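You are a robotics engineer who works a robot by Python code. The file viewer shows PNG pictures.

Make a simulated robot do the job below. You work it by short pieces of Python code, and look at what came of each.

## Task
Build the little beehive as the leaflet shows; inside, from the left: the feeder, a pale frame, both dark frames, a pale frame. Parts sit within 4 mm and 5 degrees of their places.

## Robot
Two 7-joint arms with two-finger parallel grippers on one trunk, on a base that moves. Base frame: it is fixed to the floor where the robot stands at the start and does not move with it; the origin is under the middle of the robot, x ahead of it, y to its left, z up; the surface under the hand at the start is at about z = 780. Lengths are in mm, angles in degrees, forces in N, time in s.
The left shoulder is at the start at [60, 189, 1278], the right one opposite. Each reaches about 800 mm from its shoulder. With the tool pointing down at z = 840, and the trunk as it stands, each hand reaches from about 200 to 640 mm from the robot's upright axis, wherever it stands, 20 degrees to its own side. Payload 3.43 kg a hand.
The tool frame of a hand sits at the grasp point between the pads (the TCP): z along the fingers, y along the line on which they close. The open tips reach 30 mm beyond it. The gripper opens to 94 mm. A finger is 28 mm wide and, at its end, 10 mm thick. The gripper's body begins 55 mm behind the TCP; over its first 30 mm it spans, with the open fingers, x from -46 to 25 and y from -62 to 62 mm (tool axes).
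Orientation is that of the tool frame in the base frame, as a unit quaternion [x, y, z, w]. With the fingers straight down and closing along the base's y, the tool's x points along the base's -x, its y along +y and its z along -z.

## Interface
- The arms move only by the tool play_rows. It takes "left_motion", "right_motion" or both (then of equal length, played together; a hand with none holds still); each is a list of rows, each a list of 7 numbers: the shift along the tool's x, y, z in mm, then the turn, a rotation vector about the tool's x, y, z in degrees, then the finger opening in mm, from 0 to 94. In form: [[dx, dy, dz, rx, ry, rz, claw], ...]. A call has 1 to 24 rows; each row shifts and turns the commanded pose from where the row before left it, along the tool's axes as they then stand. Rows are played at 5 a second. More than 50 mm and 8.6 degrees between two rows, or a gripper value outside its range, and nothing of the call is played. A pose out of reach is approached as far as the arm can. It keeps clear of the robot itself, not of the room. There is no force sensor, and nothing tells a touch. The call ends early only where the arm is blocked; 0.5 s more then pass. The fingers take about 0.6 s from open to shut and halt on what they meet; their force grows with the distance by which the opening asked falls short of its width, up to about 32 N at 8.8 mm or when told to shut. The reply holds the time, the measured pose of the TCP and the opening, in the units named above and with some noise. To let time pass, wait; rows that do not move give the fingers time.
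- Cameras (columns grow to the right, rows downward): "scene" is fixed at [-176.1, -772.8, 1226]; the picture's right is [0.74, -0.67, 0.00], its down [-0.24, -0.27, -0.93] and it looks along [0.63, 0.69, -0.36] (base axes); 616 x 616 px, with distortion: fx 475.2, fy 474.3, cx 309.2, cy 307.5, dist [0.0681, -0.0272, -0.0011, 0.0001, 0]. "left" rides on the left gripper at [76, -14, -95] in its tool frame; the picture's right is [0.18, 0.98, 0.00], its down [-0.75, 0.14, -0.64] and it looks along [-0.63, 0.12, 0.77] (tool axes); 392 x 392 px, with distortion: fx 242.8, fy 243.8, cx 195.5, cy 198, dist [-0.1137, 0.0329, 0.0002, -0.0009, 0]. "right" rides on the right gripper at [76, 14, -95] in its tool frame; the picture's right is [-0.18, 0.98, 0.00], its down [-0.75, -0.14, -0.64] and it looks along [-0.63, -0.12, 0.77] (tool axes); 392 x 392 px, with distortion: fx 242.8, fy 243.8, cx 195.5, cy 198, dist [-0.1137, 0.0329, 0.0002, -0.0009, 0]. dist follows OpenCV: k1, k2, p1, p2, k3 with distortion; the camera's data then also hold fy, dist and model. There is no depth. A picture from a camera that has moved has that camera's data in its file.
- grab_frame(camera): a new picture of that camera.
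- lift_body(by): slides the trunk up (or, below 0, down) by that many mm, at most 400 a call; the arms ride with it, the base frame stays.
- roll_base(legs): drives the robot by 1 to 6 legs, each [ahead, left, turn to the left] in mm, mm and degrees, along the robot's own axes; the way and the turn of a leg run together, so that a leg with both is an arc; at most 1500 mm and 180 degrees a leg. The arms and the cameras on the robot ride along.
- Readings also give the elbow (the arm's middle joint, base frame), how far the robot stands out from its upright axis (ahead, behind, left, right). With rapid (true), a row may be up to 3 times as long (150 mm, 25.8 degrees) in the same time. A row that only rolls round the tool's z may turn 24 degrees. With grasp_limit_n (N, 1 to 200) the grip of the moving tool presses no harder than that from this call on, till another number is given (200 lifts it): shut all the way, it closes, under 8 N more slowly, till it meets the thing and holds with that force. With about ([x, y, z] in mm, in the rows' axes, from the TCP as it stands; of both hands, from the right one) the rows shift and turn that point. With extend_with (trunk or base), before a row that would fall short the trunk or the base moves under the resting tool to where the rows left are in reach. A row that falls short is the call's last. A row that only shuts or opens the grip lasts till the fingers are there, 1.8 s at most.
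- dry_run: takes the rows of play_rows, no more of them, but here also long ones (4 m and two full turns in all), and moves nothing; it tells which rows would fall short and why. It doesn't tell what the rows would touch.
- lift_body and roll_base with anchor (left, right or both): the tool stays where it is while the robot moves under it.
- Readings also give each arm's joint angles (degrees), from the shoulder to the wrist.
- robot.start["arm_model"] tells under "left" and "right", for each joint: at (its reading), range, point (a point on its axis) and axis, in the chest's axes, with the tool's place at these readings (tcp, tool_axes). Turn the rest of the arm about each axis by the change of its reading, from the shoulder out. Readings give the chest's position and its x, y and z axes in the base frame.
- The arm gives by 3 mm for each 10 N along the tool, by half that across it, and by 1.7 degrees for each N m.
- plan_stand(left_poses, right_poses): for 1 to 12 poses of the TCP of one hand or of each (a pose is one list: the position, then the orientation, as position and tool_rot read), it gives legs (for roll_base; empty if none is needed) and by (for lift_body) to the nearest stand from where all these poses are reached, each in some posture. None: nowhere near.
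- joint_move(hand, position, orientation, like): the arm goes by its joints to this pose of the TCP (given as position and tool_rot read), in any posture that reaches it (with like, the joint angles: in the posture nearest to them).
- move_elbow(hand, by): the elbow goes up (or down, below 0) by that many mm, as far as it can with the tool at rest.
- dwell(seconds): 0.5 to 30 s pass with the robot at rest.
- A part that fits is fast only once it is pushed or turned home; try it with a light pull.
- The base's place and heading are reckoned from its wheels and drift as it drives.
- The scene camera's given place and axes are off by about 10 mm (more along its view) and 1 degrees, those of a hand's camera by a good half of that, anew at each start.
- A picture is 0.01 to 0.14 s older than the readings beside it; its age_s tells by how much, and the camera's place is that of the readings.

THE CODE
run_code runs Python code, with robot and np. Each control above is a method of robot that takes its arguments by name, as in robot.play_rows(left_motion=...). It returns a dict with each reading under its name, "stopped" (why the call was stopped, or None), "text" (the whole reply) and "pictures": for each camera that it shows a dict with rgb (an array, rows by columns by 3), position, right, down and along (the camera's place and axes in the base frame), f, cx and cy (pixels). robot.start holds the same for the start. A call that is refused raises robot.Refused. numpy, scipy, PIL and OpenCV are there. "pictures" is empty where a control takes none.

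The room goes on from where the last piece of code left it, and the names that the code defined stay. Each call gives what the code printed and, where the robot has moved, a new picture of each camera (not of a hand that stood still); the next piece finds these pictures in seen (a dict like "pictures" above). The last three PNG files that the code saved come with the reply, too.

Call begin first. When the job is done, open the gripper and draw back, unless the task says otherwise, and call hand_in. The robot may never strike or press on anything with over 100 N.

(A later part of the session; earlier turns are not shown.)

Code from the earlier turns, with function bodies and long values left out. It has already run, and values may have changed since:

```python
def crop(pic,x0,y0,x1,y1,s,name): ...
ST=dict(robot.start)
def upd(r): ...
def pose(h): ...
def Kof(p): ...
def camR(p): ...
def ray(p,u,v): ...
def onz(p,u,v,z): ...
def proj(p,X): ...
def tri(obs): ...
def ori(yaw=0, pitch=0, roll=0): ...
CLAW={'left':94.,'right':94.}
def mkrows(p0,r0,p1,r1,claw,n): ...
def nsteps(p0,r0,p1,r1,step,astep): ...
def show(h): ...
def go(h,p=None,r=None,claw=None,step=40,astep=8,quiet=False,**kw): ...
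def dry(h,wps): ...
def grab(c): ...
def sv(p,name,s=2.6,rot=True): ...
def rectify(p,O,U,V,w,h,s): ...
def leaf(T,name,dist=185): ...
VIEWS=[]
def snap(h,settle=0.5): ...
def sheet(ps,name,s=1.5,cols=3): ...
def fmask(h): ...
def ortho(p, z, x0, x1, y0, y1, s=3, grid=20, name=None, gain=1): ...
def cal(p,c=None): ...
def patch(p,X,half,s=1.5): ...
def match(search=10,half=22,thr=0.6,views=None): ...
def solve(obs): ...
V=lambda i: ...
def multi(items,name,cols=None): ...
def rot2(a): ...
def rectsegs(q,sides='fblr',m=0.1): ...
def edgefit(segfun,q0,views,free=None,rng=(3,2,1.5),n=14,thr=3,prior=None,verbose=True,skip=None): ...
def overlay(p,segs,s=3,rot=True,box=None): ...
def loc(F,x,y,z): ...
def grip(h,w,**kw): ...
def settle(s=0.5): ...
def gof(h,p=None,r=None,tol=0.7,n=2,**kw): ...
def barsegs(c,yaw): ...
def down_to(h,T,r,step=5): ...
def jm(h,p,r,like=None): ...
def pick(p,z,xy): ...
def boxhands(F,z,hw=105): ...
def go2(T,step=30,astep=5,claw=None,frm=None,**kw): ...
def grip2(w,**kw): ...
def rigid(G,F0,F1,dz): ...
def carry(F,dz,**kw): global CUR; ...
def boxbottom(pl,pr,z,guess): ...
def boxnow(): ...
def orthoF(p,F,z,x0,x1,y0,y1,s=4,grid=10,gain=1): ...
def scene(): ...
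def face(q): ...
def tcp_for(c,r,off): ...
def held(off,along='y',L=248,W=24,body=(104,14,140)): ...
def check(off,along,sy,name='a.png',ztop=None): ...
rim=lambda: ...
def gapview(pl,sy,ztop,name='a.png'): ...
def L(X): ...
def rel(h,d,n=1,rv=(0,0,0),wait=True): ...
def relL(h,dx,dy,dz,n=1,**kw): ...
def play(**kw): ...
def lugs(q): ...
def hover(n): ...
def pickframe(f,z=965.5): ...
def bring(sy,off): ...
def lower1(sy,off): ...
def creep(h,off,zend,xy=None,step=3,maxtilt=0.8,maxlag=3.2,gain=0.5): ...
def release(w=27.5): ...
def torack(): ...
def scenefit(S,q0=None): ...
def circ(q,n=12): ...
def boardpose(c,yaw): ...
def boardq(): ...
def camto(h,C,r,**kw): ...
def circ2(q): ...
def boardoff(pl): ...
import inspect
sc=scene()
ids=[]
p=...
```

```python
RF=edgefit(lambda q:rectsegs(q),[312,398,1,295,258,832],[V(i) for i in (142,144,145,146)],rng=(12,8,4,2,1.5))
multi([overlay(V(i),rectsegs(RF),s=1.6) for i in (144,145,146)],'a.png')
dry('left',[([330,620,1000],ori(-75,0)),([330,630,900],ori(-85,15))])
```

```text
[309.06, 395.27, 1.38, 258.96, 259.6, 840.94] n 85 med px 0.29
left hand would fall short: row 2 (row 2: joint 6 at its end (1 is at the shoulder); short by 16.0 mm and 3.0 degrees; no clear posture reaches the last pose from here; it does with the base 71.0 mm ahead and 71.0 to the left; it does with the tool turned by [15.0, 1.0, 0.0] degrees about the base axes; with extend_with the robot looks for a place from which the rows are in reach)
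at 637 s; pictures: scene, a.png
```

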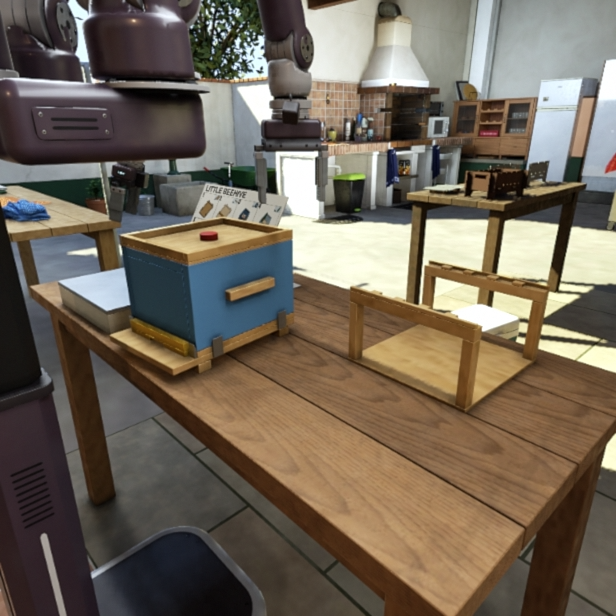

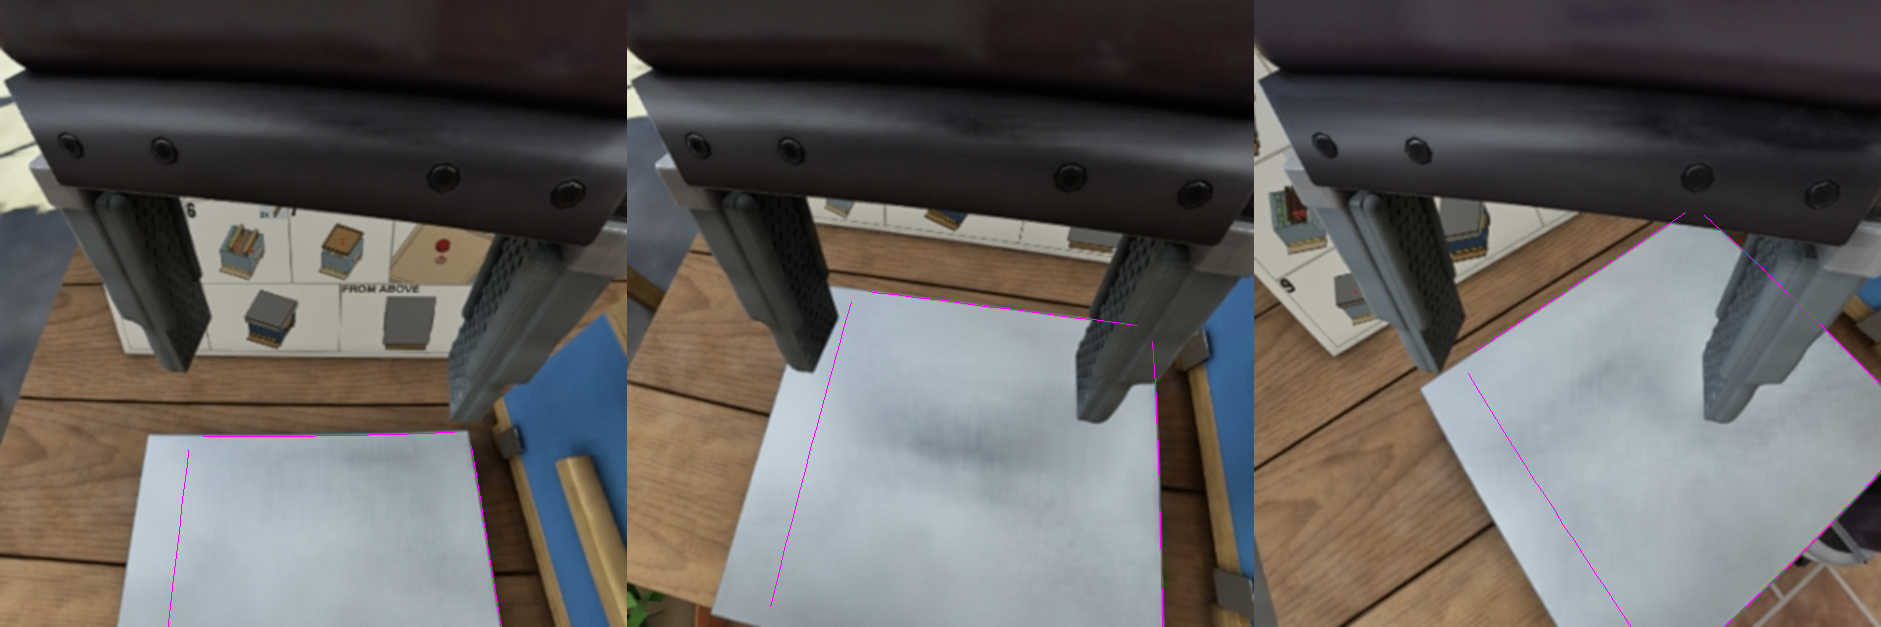

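```python
RF=edgefit(lambda q:rectsegs(q),[309,413,1.4,259,297,841],[V(i) for i in (142,144,145,146)],rng=(8,4,2,1.5))
go('left',[330,600,1000],ori(-75,0)); snap('left')
go('left',[330,620,930],ori(-85,5)); snap('left')
n=len(VIEWS)
RF=edgefit(lambda q:rectsegs(q),RF,[V(i) for i in (142,144,145,146,n-2,n-1)],rng=(3,2,1.5))
multi([overlay(V(i),rectsegs(RF),s=1.6) for i in (144,145,146,n-2)],'a.png',2)
sv(V(n-1),'b.png',3)
```

```text
[308.65, 415.28, 1.34, 258.14, 298.31, 842.2] n 113 med px 0.31
left [328.3 597.2 999.6] z [0.006, -0.002, -1.0] y [0.966, 0.258, 0.005] w 94.2 j [63.8, 69.4, 4.6, 81.7, 0.8, 24.1, -139.6] t 638.0
view 147 left [328.4 596.7 999.5]
left [330.7 623.3 928.8] z [0.008, -0.089, -0.996] y [0.996, 0.093, 0.0] w 94.2 j [65.9, 89.2, -0.4, 58.6, 4.2, 36.9, -154.0] t 639.6
view 148 left [330.6 623.1 928.9]
[309.08, 415.32, 1.28, 257.55, 297.6, 842.96] n 161 med px 0.36
at 640 s; pictures: scene, left, a.png, b.png
```

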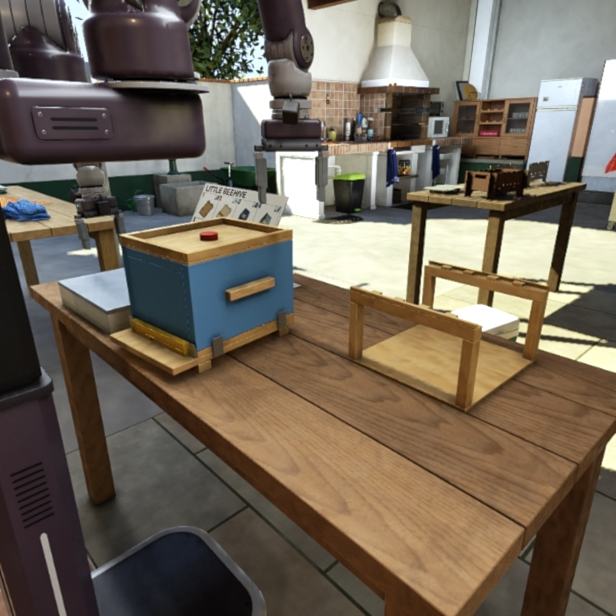

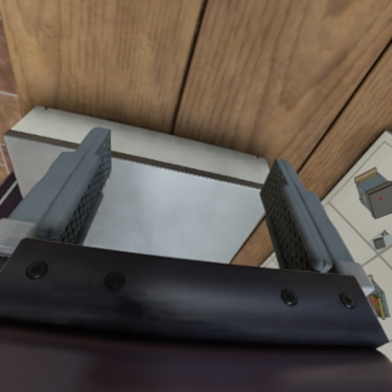

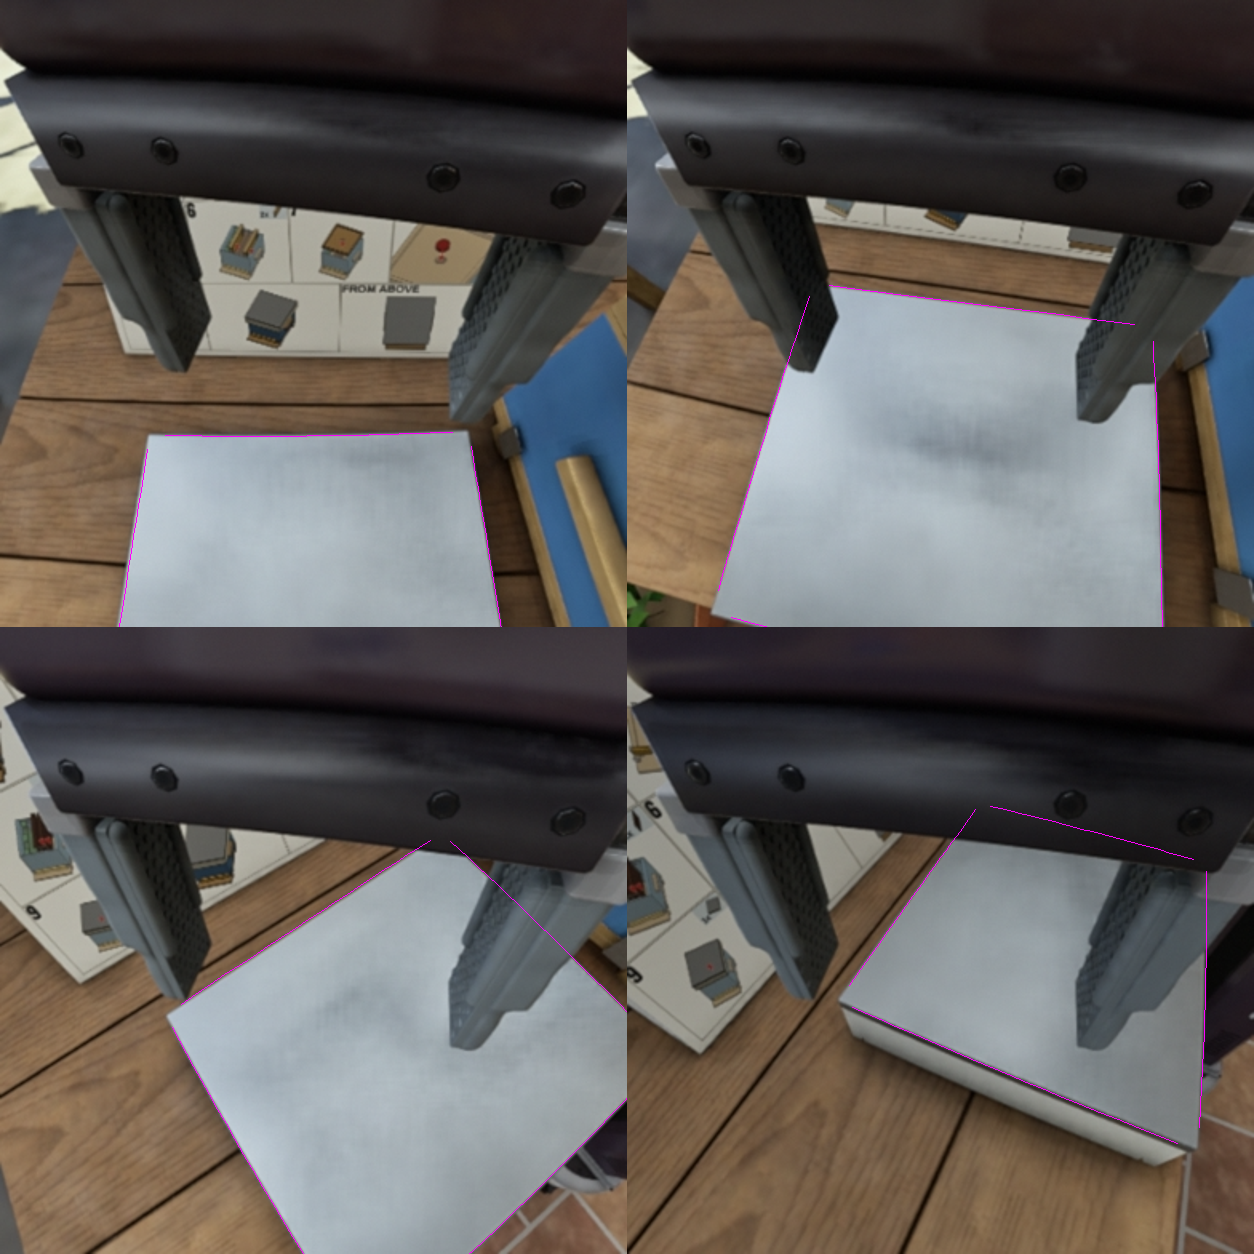

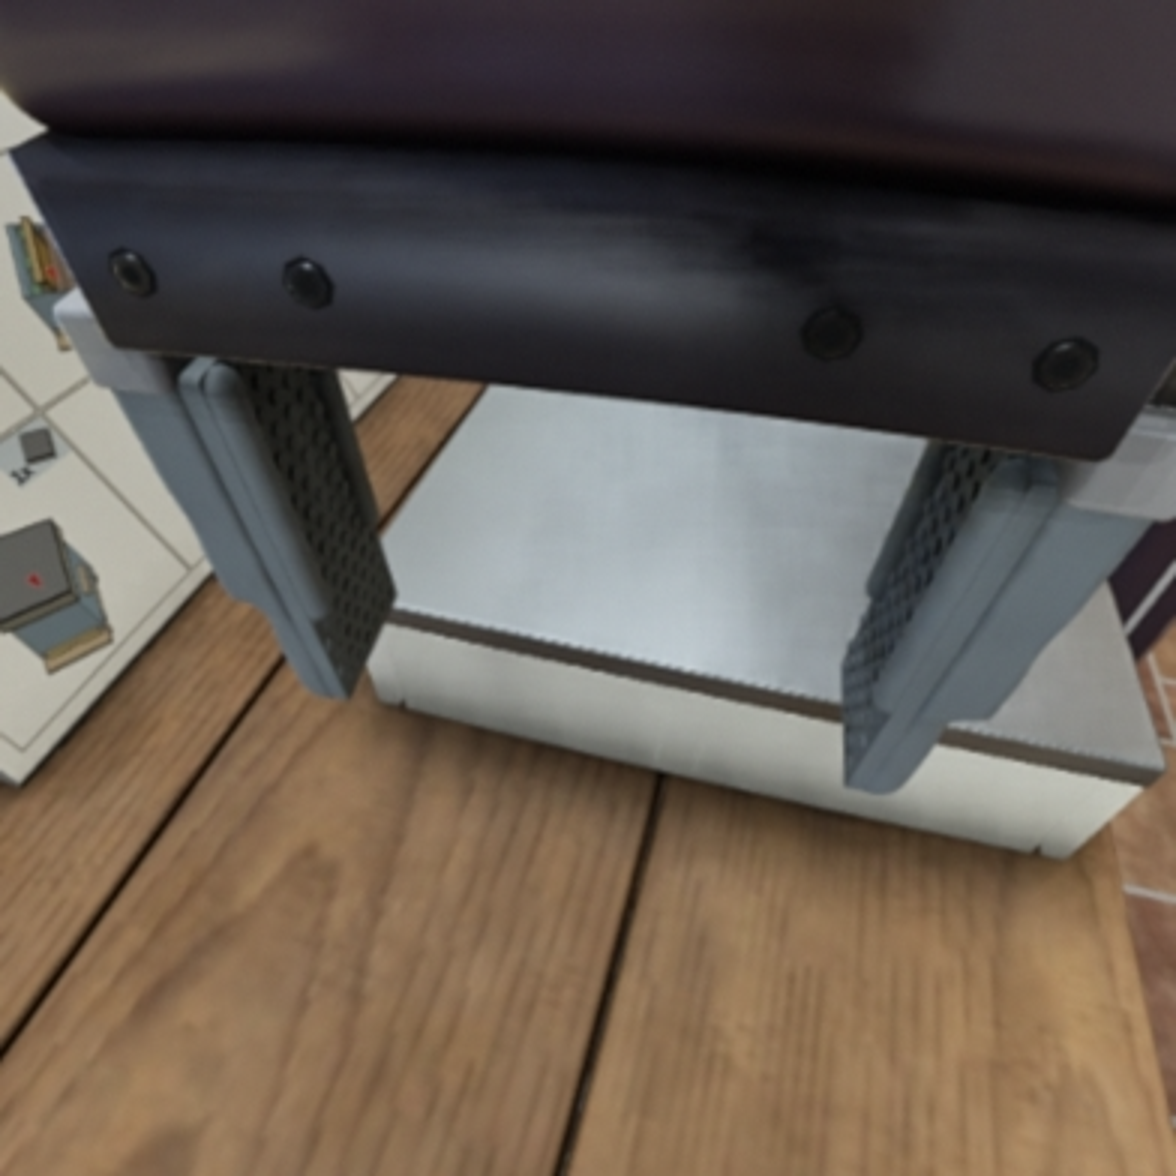

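```python
try: go('left',[300,625,880],ori(-88,5))
except RuntimeError as e: print(e); show('left')
snap('left'); n=len(VIEWS)
sv(V(n-1),'a.png',3)
ims=[]
for i in (148,n-1):
    o=loc(RF,150,148.5,860); M=rot2(RF[2])
    im=rectify(V(i),o,np.r_[M@[-1,0],0],[0,0,-1],300,100,5); ims.append(np.clip(im,0,255).astype(np.uint8))
multi(ims,'b.png',1)
```

```text
left [299.4 623.3 880.2] z [0.002, -0.093, -0.996] y [0.999, 0.035, -0.002] w 94.2 j [69.2, 97.9, -0.7, 51.0, 3.3, 36.8, -160.0] t 641.0
view 149 left [299.7 623.2 880.3]
at 641 s; pictures: scene, left, a.png, b.png
```

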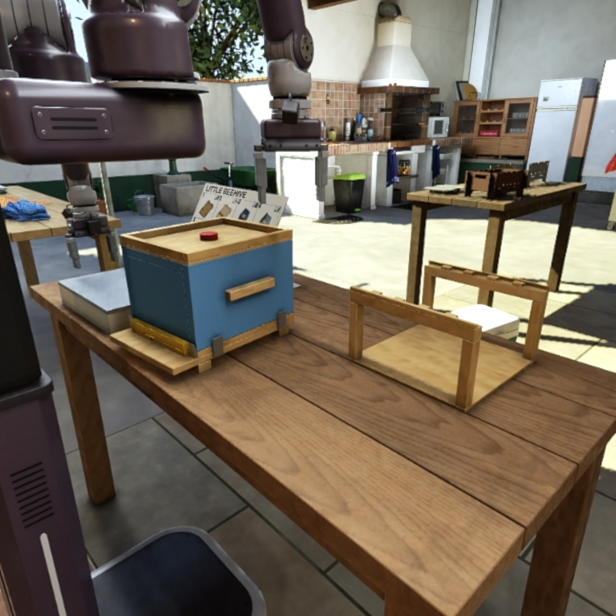

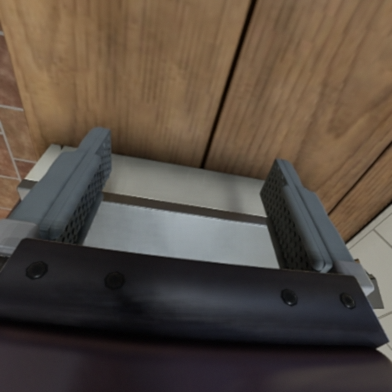

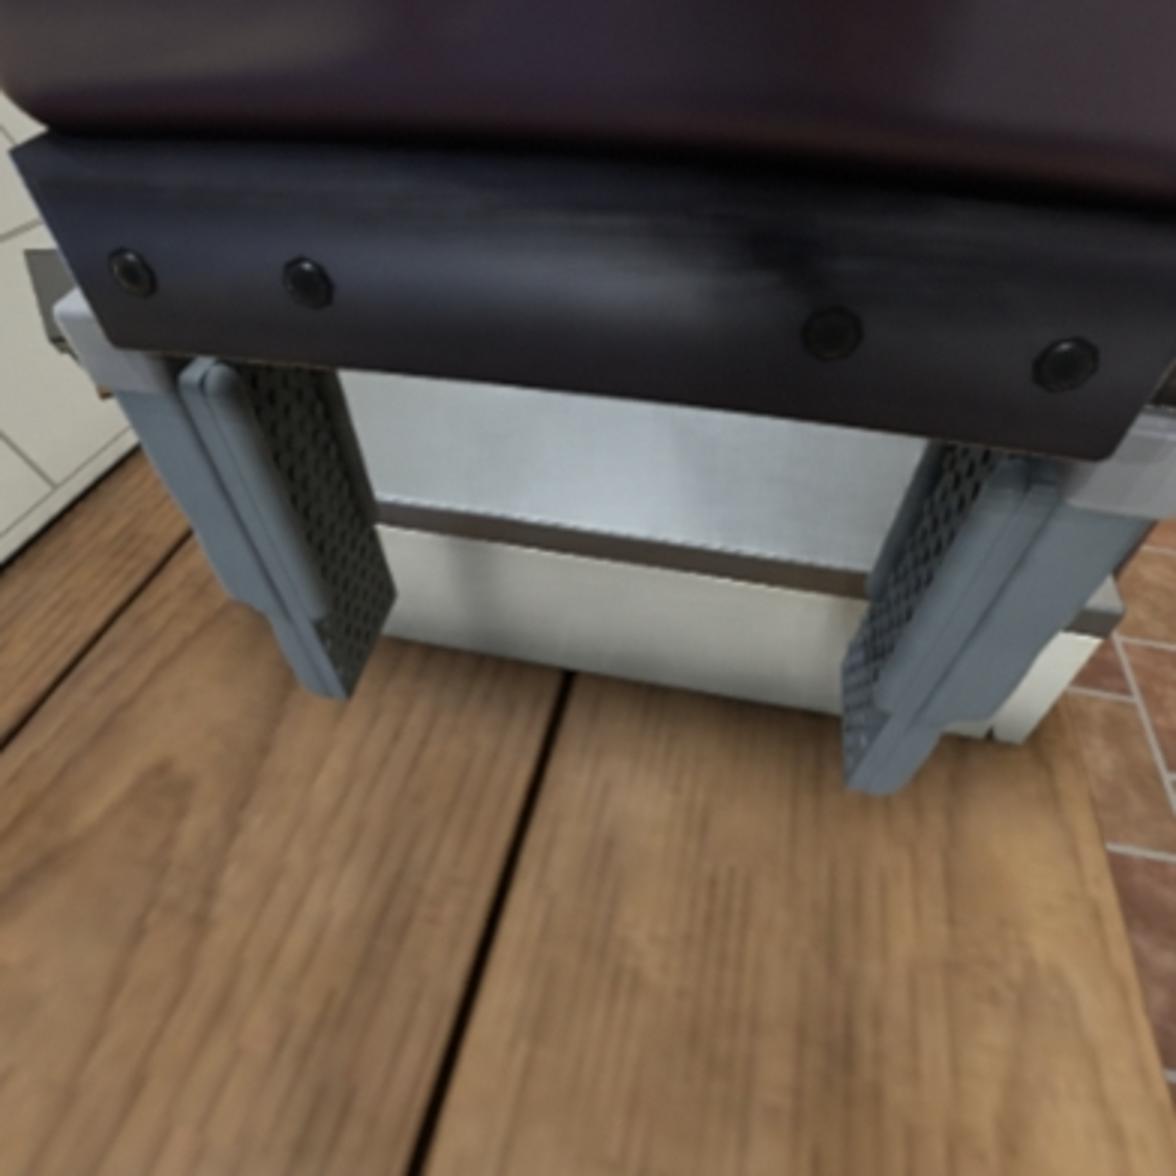

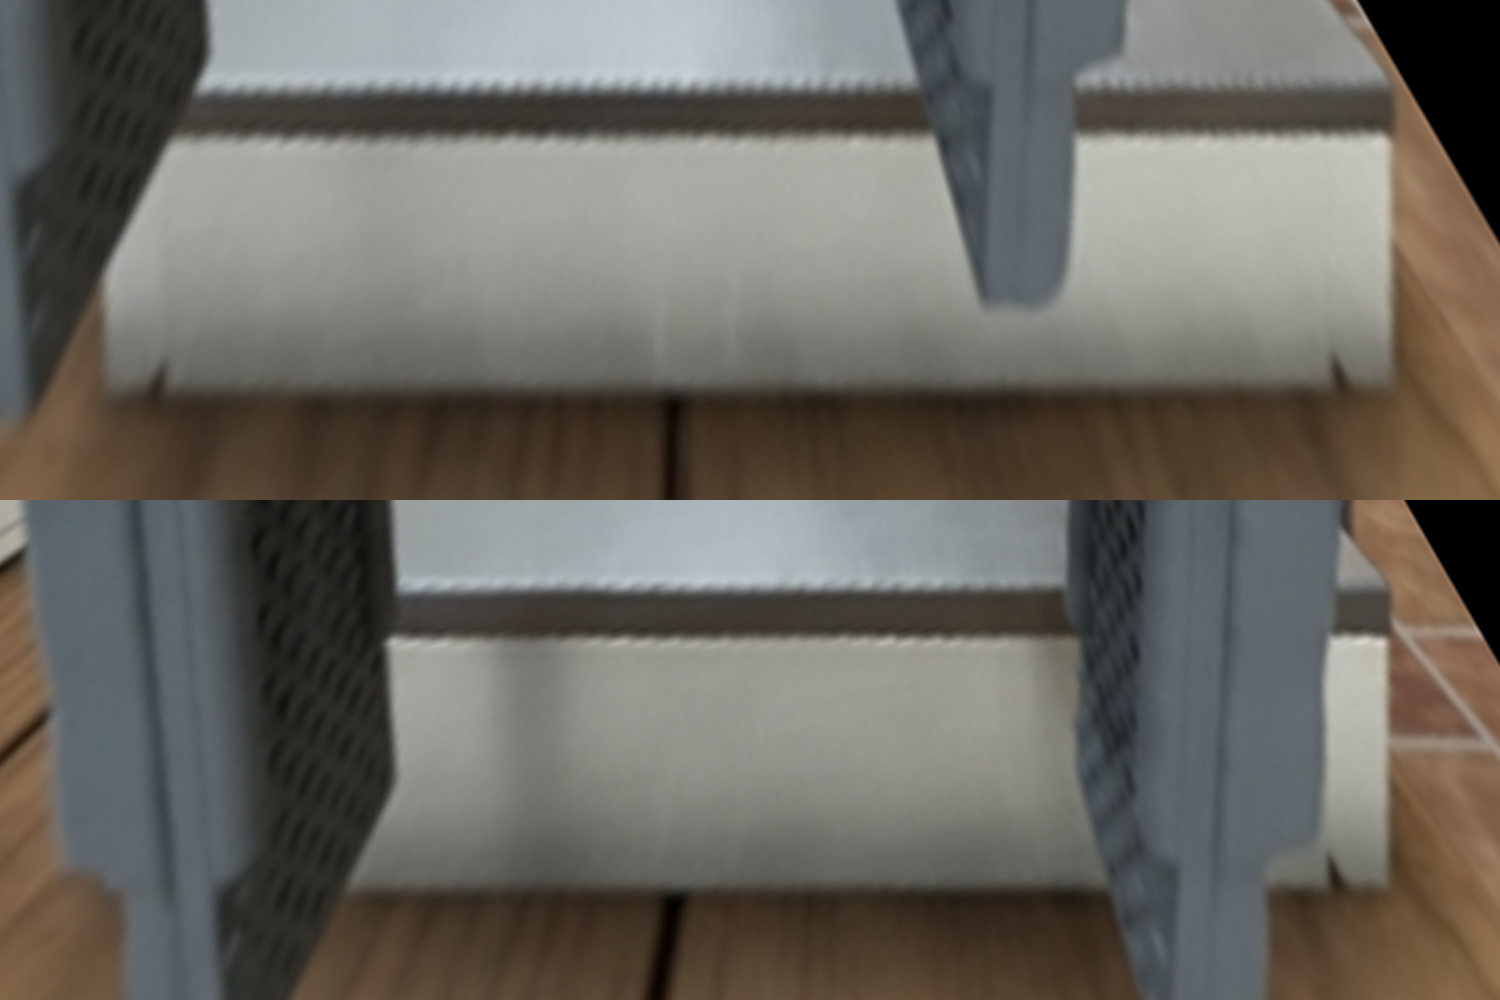

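```python
RF=[309.0,415.3,1.3,258,298,842]
TIL=6
def sq(F,zb,gap=0,tipz=25,til=TIL):
    # F=[x,y,yaw of long axis]; zb = z of skirt bottom; hands on long walls; left hand on +y(local)
    T={}
    for h,s in (('left',1),('right',-1)):
        r=ori(F[2]-90*s,til)
        C=loc(F,0,s*(129+gap),zb+tipz)
        T[h]=(C-r.apply([-14,0,30]),r)
    return T
FS=[309.0,415.3,91.3]; FE=[354.5,95.6,5.8]
ps={'left':[],'right':[]}
for F,zb in [(FS,781.5),(FS,820),([330,400,50],900),([350,300,20],1040),(FE,1040),(FE,968)]:
    T=sq(F,zb)
    for h in T: ps[h].append([float(x) for x in np.r_[T[h][0],T[h][1].as_quat()]]); print(h,T[h][0])
print(robot.plan_stand(left_poses=ps['left'],right_poses=ps['right'])['text'])
go('left',[300,600,1020],ori(-70,0))
go('left',[170,560,1050],ori(-20,-25)); snap('left'); sv(V(len(VIEWS)-1),'a.png')
```

```text
left [163.  412.  834.9]
right [455.  418.6 834.9]
left [163.  412.  873.4]
right [455.  418.6 873.4]
left [218.1 493.9 953.4]
right [441.9 306.1 953.4]
left [ 300.   437.3 1093.4]
right [ 400.   162.7 1093.4]
left [ 339.7  240.9 1093.4]
right [ 369.3  -49.7 1093.4]
left [ 339.7  240.9 1021.4]
right [ 369.3  -49.7 1021.4]
legs: None
by: None
left [ 299.2  598.9 1020.2] z [0.006, 0.001, -1.0] y [0.942, 0.334, 0.006] w 94.2 j [67.4, 63.4, 8.4, 84.8, 0.7, 23.1, -138.5] t 642.7
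left [ 171.7  561.3 1050.5] z [-0.4, 0.148, -0.904] y [0.336, 0.942, 0.006] w 94.2 j [69.7, 39.7, 40.0, 86.2, -62.8, 28.7, -29.6] t 644.9
view 150 left [ 171.8  561.2 1050.5]
at 645 s; pictures: scene, left, a.png
```

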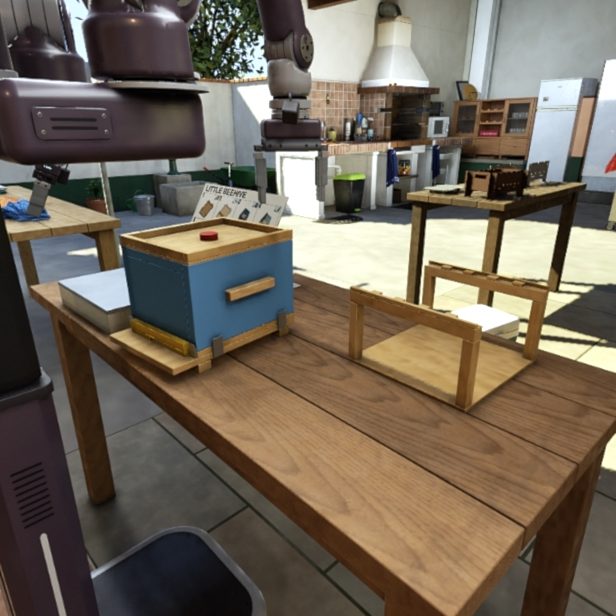

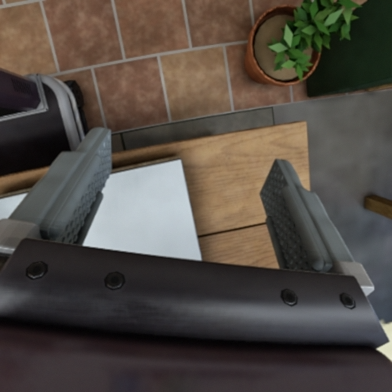

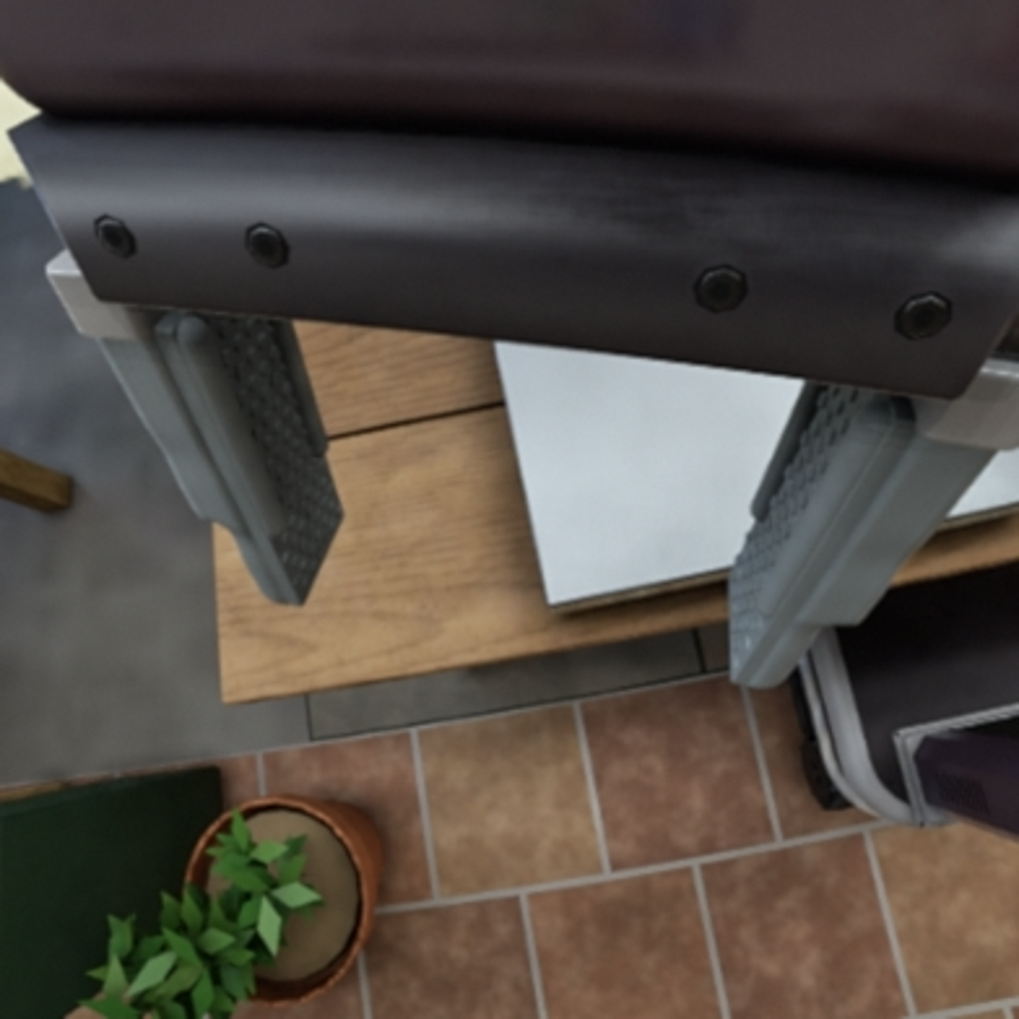

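```python
p=V(150)
def up(u,v,s=2.6): return (391-(u/s-0.5+0.0),391-(v/s-0.5))
for nm,(u,v),z in [('pot rim right',(372,880),220),('pot foot',(382,860),0),('base rear-left',(880,815),200),('base left',(800,670),200),('wheel',(825,805),50),('table corner',(224,702),781.5)]:
    print(nm,onz(p,*up(u,v),z))
sc=scene()
for nm,(u,v),z in [('leg foot',(100,502),0),('base front right',(266,605),200),('base front left',(200,528),200),('leg R',(440,560),740)]: print(nm,onz(sc,u,v,z))
def PS(lst):
    ps={'left':[],'right':[]}
    for F,zb in lst:
        T=sq(F,zb)
        for h in T: ps[h].append([float(x) for x in np.r_[T[h][0],T[h][1].as_quat()]])
    print(lst,robot.plan_stand(left_poses=ps['left'],right_poses=ps['right'])['text'].replace('\n',' '))
PS([(FS,781.5)]); PS([(FS,781.5),([330,450,50],800)]); PS([(FS,781.5),([330,490,6],800)]); PS([([330,490,6],782),([330,490,6],1040)]);PS([([330,490,6],782),([330,490,6],1040),(FE,1040),(FE,968)]); PS([(FE,1040),(FE,968)])
```

```text
pot rim right [-102.2  887.2  220. ]
pot foot [-127.9  940.9    0. ]
base rear-left [-136.8  160.   200. ]
base left [ 81.1 221.6 200. ]
wheel [-147.5  183.4   50. ]
table corner [157.6 775.6 781.5]
leg foot [210.4 670.9   0. ]
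base front right [ 296.5 -135.6  200. ]
base front left [303.4 157.5 200. ]
leg R [ 238.2 -562.1  740. ]
[([309.0, 415.3, 91.3], 781.5)] legs: [[0.0, 375.0, 0.0]] by: -100.0
[([309.0, 415.3, 91.3], 781.5), ([330, 450, 50], 800)] legs: [[75.0, 375.0, 0.0]] by: 0.0
[([309.0, 415.3, 91.3], 781.5), ([330, 490, 6], 800)] legs: [[0.0, 375.0, 0.0]] by: -100.0
[([330, 490, 6], 782), ([330, 490, 6], 1040)] legs: [[0.0, 150.0, 0.0]] by: -100.0
[([330, 490, 6], 782), ([330, 490, 6], 1040), ([354.5, 95.6, 5.8], 1040), ([354.5, 95.6, 5.8], 968)] legs: [[0.0, 150.0, 0.0]] by: -100.0
[([354.5, 95.6, 5.8], 1040), ([354.5, 95.6, 5.8], 968)] legs: [] by: 0.0
at 645 s; pictures: scene
```

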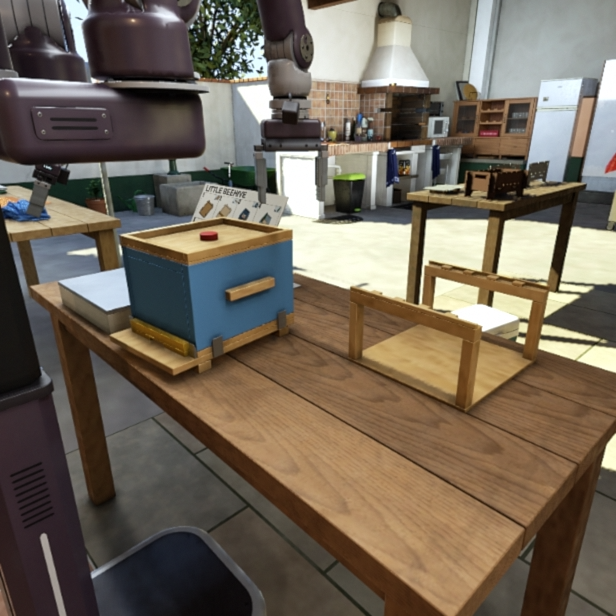

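```python
go('left',[380,330,1110],ori(-10,0))
go('right',[420,-200,1130],ori(90,0))
def base(): return np.array(ST['robot x, y, heading'],float)
def rollto(x,y,hd,**kw):
    b=base(); d=rot2(b[2]).T@(np.array([x,y])-b[:2]); th=np.radians(hd-b[2])
    # arc leg: chord = R(th/2)*leg*sinc
    l=rot2(-np.degrees(th)/2)@d/(np.sinc(th/2/np.pi))
    res=upd(robot.roll_base(legs=[[float(l[0]),float(l[1]),float(hd-b[2])]],**kw)); print('stopped',res['stopped'],base()); return res
rollto(-20,280,20); show('left'); show('right'); print(ST['chest position'])
```

```text
left [ 379.9  329.3 1112.2] z [0.002, -0.002, -1.0] y [0.175, 0.985, -0.002] w 94.2 j [29.1, 28.4, 25.1, 120.2, 1.2, 6.4, -40.5] t 647.7
right [ 423.8 -198.1 1130.3] z [-0.003, -0.0, -1.0] y [-1.0, -0.003, 0.003] w 94.1 j [2.2, -0.1, 65.1, 91.9, 0.2, 23.2, -92.6] t 649.6
stopped None [-17.1 274.7  20.6]
left [ 155.7  694.6 1110.8] z [0.007, -0.005, -1.0] y [-0.185, 0.983, -0.007] w 94.2 j [28.7, 28.1, 25.1, 120.5, 1.3, 6.2, -40.1] t 651.5
right [ 384.   214.3 1129. ] z [-0.001, -0.002, -1.0] y [-0.933, -0.359, 0.002] w 94.1 j [2.7, 0.0, 65.1, 91.8, 0.4, 23.1, -93.2] t 651.5
[-20.3, 278.0, 1375.1]
at 652 s; pictures: scene, right, left
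```

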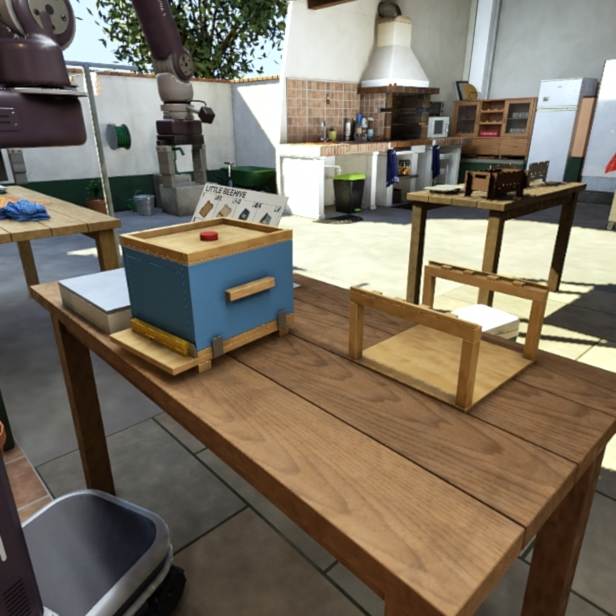

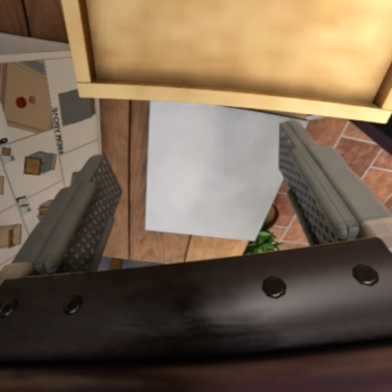

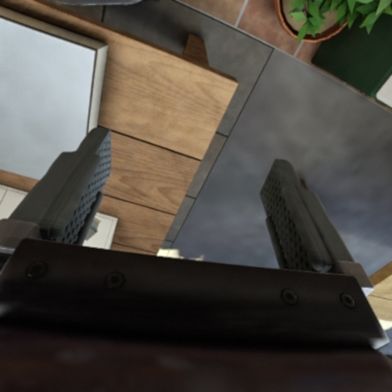

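```python
def dry2(Ts):
    cur={h:pose(h) for h in ('left','right')}; rows={'left':[],'right':[]}
    for T in Ts:
        for h in rows:
            t=T.get(h,cur[h]); rows[h]+=mkrows(*cur[h],np.array(t[0],float),t[1],CLAW[h],1); cur[h]=(np.array(t[0],float),t[1])
    print(robot.dry_run(left_motion=rows['left'],right_motion=rows['right'])['text'])
A0={'left':(np.array([200,560,1000.]),ori(0,0)),'right':(np.array([420,380,1110.]),ori(150,0))}
path=[A0,sq(FS,900,15),sq(FS,781.5,15),sq(FS,781.5,0),sq(FS,800,0),sq([315,480,91.3],800),sq([320,500,70],800),sq([325,505,50],800),sq([330,505,28],800),sq([330,505,6],800),sq([330,505,6],782)]
dry2(path)
```

```text
right hand would fall short: row 3, 6, 7 (row 3: the arm would meet the robot's body; short by 7.0 mm and 0.0 degrees; another posture of the arm reaches the last pose; with extend_with the robot looks for a place from which the rows are in reach)
at 652 s; pictures: scene
```

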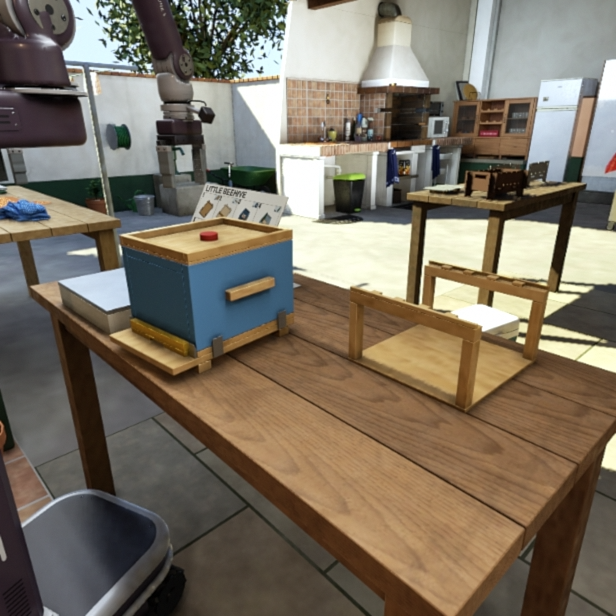

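```python
dry('right',[T['right'] for T in path])
dry('left',[T['left'] for T in path])
for til in (6,3):
    print(til); dry2([A0,sq(FS,900,8,til=til),sq(FS,781.5,8,til=til),sq(FS,781.5,0,til=til),sq(FS,800,0,til=til),sq([309,440,80],800,til=til),sq([309,480,65],800,til=til),sq([315,500,50],800,til=til),sq([330,505,28],800,til=til),sq([330,505,6],800,til=til),sq([330,505,6],782,til=til)])
```

```text
right hand would fall short: row 3, 6, 7 (row 3: the arm would meet the robot's body; short by 7.0 mm and 0.0 degrees; another posture of the arm reaches the last pose; with extend_with the robot looks for a place from which the rows are in reach)
every row is in reach
6
every row is in reach
3
left hand would fall short: row 10, 11 (row 10: the arm can't take that pose from this posture; short by 33.0 mm and 13.0 degrees; another posture of the arm reaches the last pose; with extend_with the robot looks for a place from which the rows are in reach)
at 652 s; pictures: scene
```

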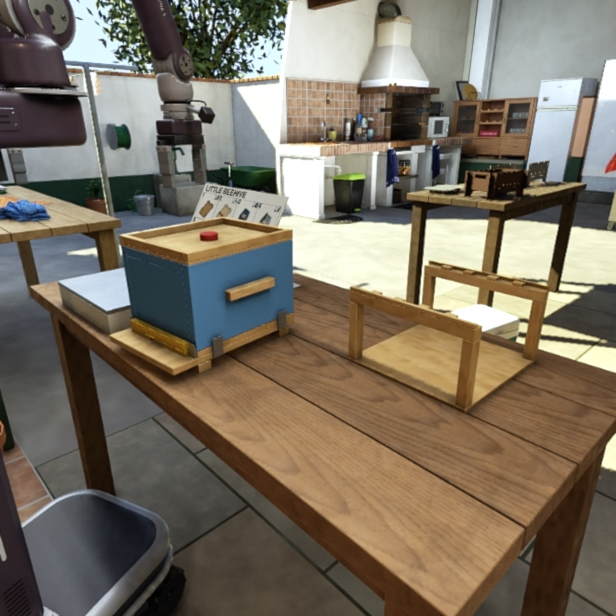

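```python
go2(A0,step=35,astep=7); show('left'); show('right')
a=[]
for h in ('left','right'): snap(h); a.append(len(VIEWS)-1)
go2(sq(FS,900,8),step=30,astep=6); show('left'); show('right')
for h in ('left','right'): snap(h); a.append(len(VIEWS)-1)
RF2=edgefit(lambda q:rectsegs(q),RF,[V(i) for i in a],free=[0,1,2],rng=(8,4,2,1.5))
multi([overlay(V(i),rectsegs(RF2),s=1.6) for i in a],'a.png',2); print(ST['chest position'])
```

```text
left [ 201.8  558.5 1001.5] z [-0.006, -0.0, -1.0] y [-0.002, 1.0, 0.0] w 94.2 j [-0.3, 46.7, 35.3, 112.0, 0.7, -13.8, -21.2] t 653.8
right [ 421.6  379.9 1110.3] z [0.001, 0.004, -1.0] y [-0.5, -0.866, -0.004] w 94.1 j [-18.9, 25.0, 53.8, 67.2, 0.0, 33.8, -110.2] t 653.8
view 151 left [ 201.7  558.6 1001.6]
view 152 right [ 421.4  379.8 1110.5]
left [152.2 408.7 950.7] z [0.102, 0.005, -0.995] y [-0.022, 1.0, 0.003] w 94.2 j [-42.2, 54.6, 46.8, 109.2, 4.3, -36.1, 19.1] t 657.3
right [463.9 418.  954.8] z [-0.108, -0.005, -0.994] y [0.024, -1.0, 0.003] w 94.1 j [-17.7, 71.0, 35.7, 35.7, 5.3, 42.6, -146.9] t 657.3
view 153 left [152.2 408.6 950.7]
view 154 right [464.1 417.8 954.8]
[311.45, 411.59, 1.5, 258.0, 298.0, 842.0] n 112 med px 0.56
[-16.6, 272.7, 1379.2]
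at 658 s; pictures: scene, right, left, a.png
```

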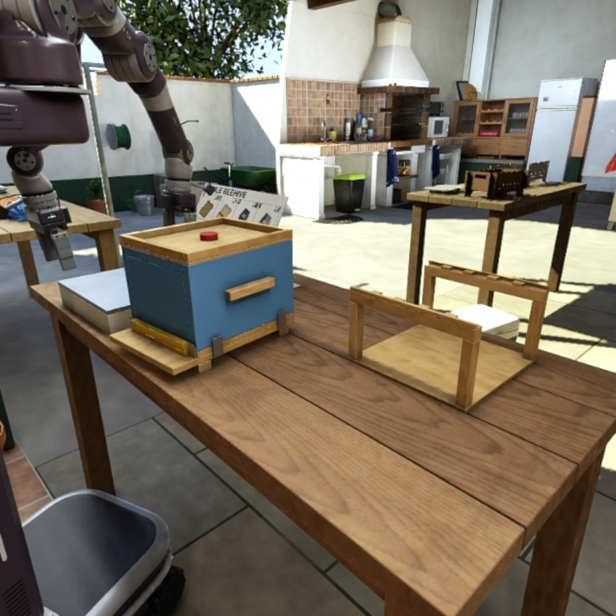

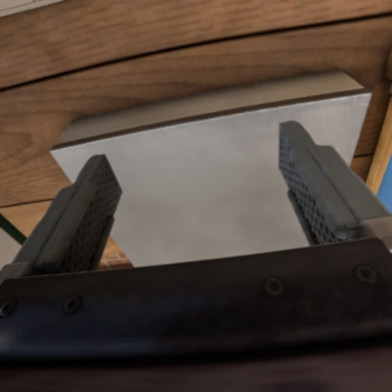

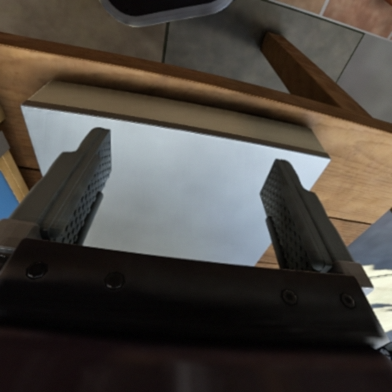

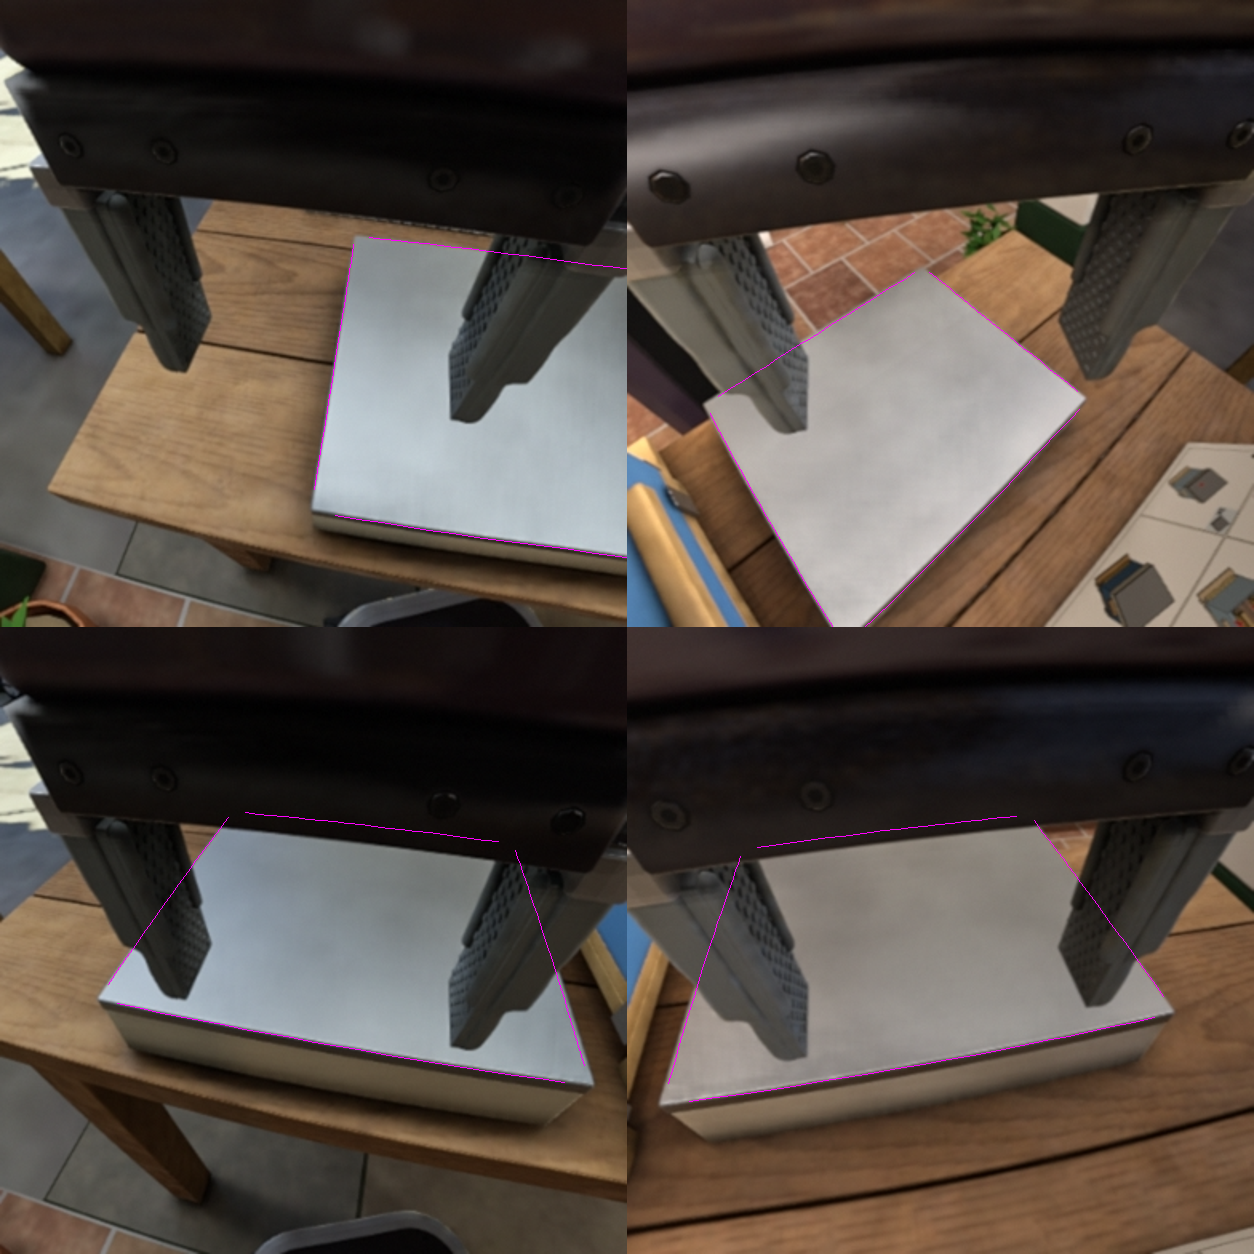

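```python
RF=RF2; FS=[RF[0],RF[1],RF[2]+90]
go2(sq(FS,860,9,til=0),step=25,astep=3); settle(); show('left'); show('right')
dry2([sq(FS,781.5,8,til=0),sq(FS,781.5,0,til=0)]+[sq(F,781.5,til=0) for F in ([311,440,85],[311,475,70],[315,500,50],[325,505,28],[330,505,6])])
T=sq(FS,781.5,8,til=0); go2(T,step=15); settle(); go2(T); settle(); show('left'); show('right'); print(T)
a=[]
for h in ('left','right'): snap(h); a.append(len(VIEWS)-1)
multi([overlay(V(i),rectsegs(RF2),s=2.2) for i in a],'a.png',2); print(ST['chest position'])
```

```text
left [161.1 407.5 917.5] z [0.008, 0.002, -1.0] y [-0.022, 1.0, 0.002] w 94.2 j [-39.2, 61.6, 43.2, 101.2, 0.6, -26.4, 19.2] t 660.3
right [463.1 414.7 914.2] z [-0.004, -0.0, -1.0] y [0.022, -1.0, -0.0] w 94.1 j [-18.9, 75.5, 37.3, 33.8, 0.4, 33.5, -142.0] t 660.3
every row is in reach
left [159.7 407.1 835.2] z [-0.0, 0.002, -1.0] y [-0.024, 1.0, 0.002] w 94.2 j [-39.2, 78.9, 40.9, 84.3, 0.5, -24.2, 19.3] t 663.7
right [462.1 414.7 836.4] z [-0.0, 0.002, -1.0] y [0.032, -0.999, -0.002] w 94.1 j [-19.0, 100.7, 21.3, 20.9, 0.2, 37.0, -142.0] t 663.7
{'left': (array([160.5, 407.6, 836.5]), Rotation.from_matrix(array([[-1., -0.,  0.],
                            [-0.,  1.,  0.],
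                            [-0.,  0., -1.]]))), 'right': (array([462.4, 415.6, 836.5]), Rotation.from_matrix(array([[ 1.,  0.,  0.],
                            [ 0., -1., -0.],
                            [-0.,  0., -1.]])))}
view 155 left [159.7 407.1 835.2]
view 156 right [462.1 414.7 836.4]
[-16.6, 272.7, 1379.2]
at 665 s; pictures: scene, right, left, a.png
```

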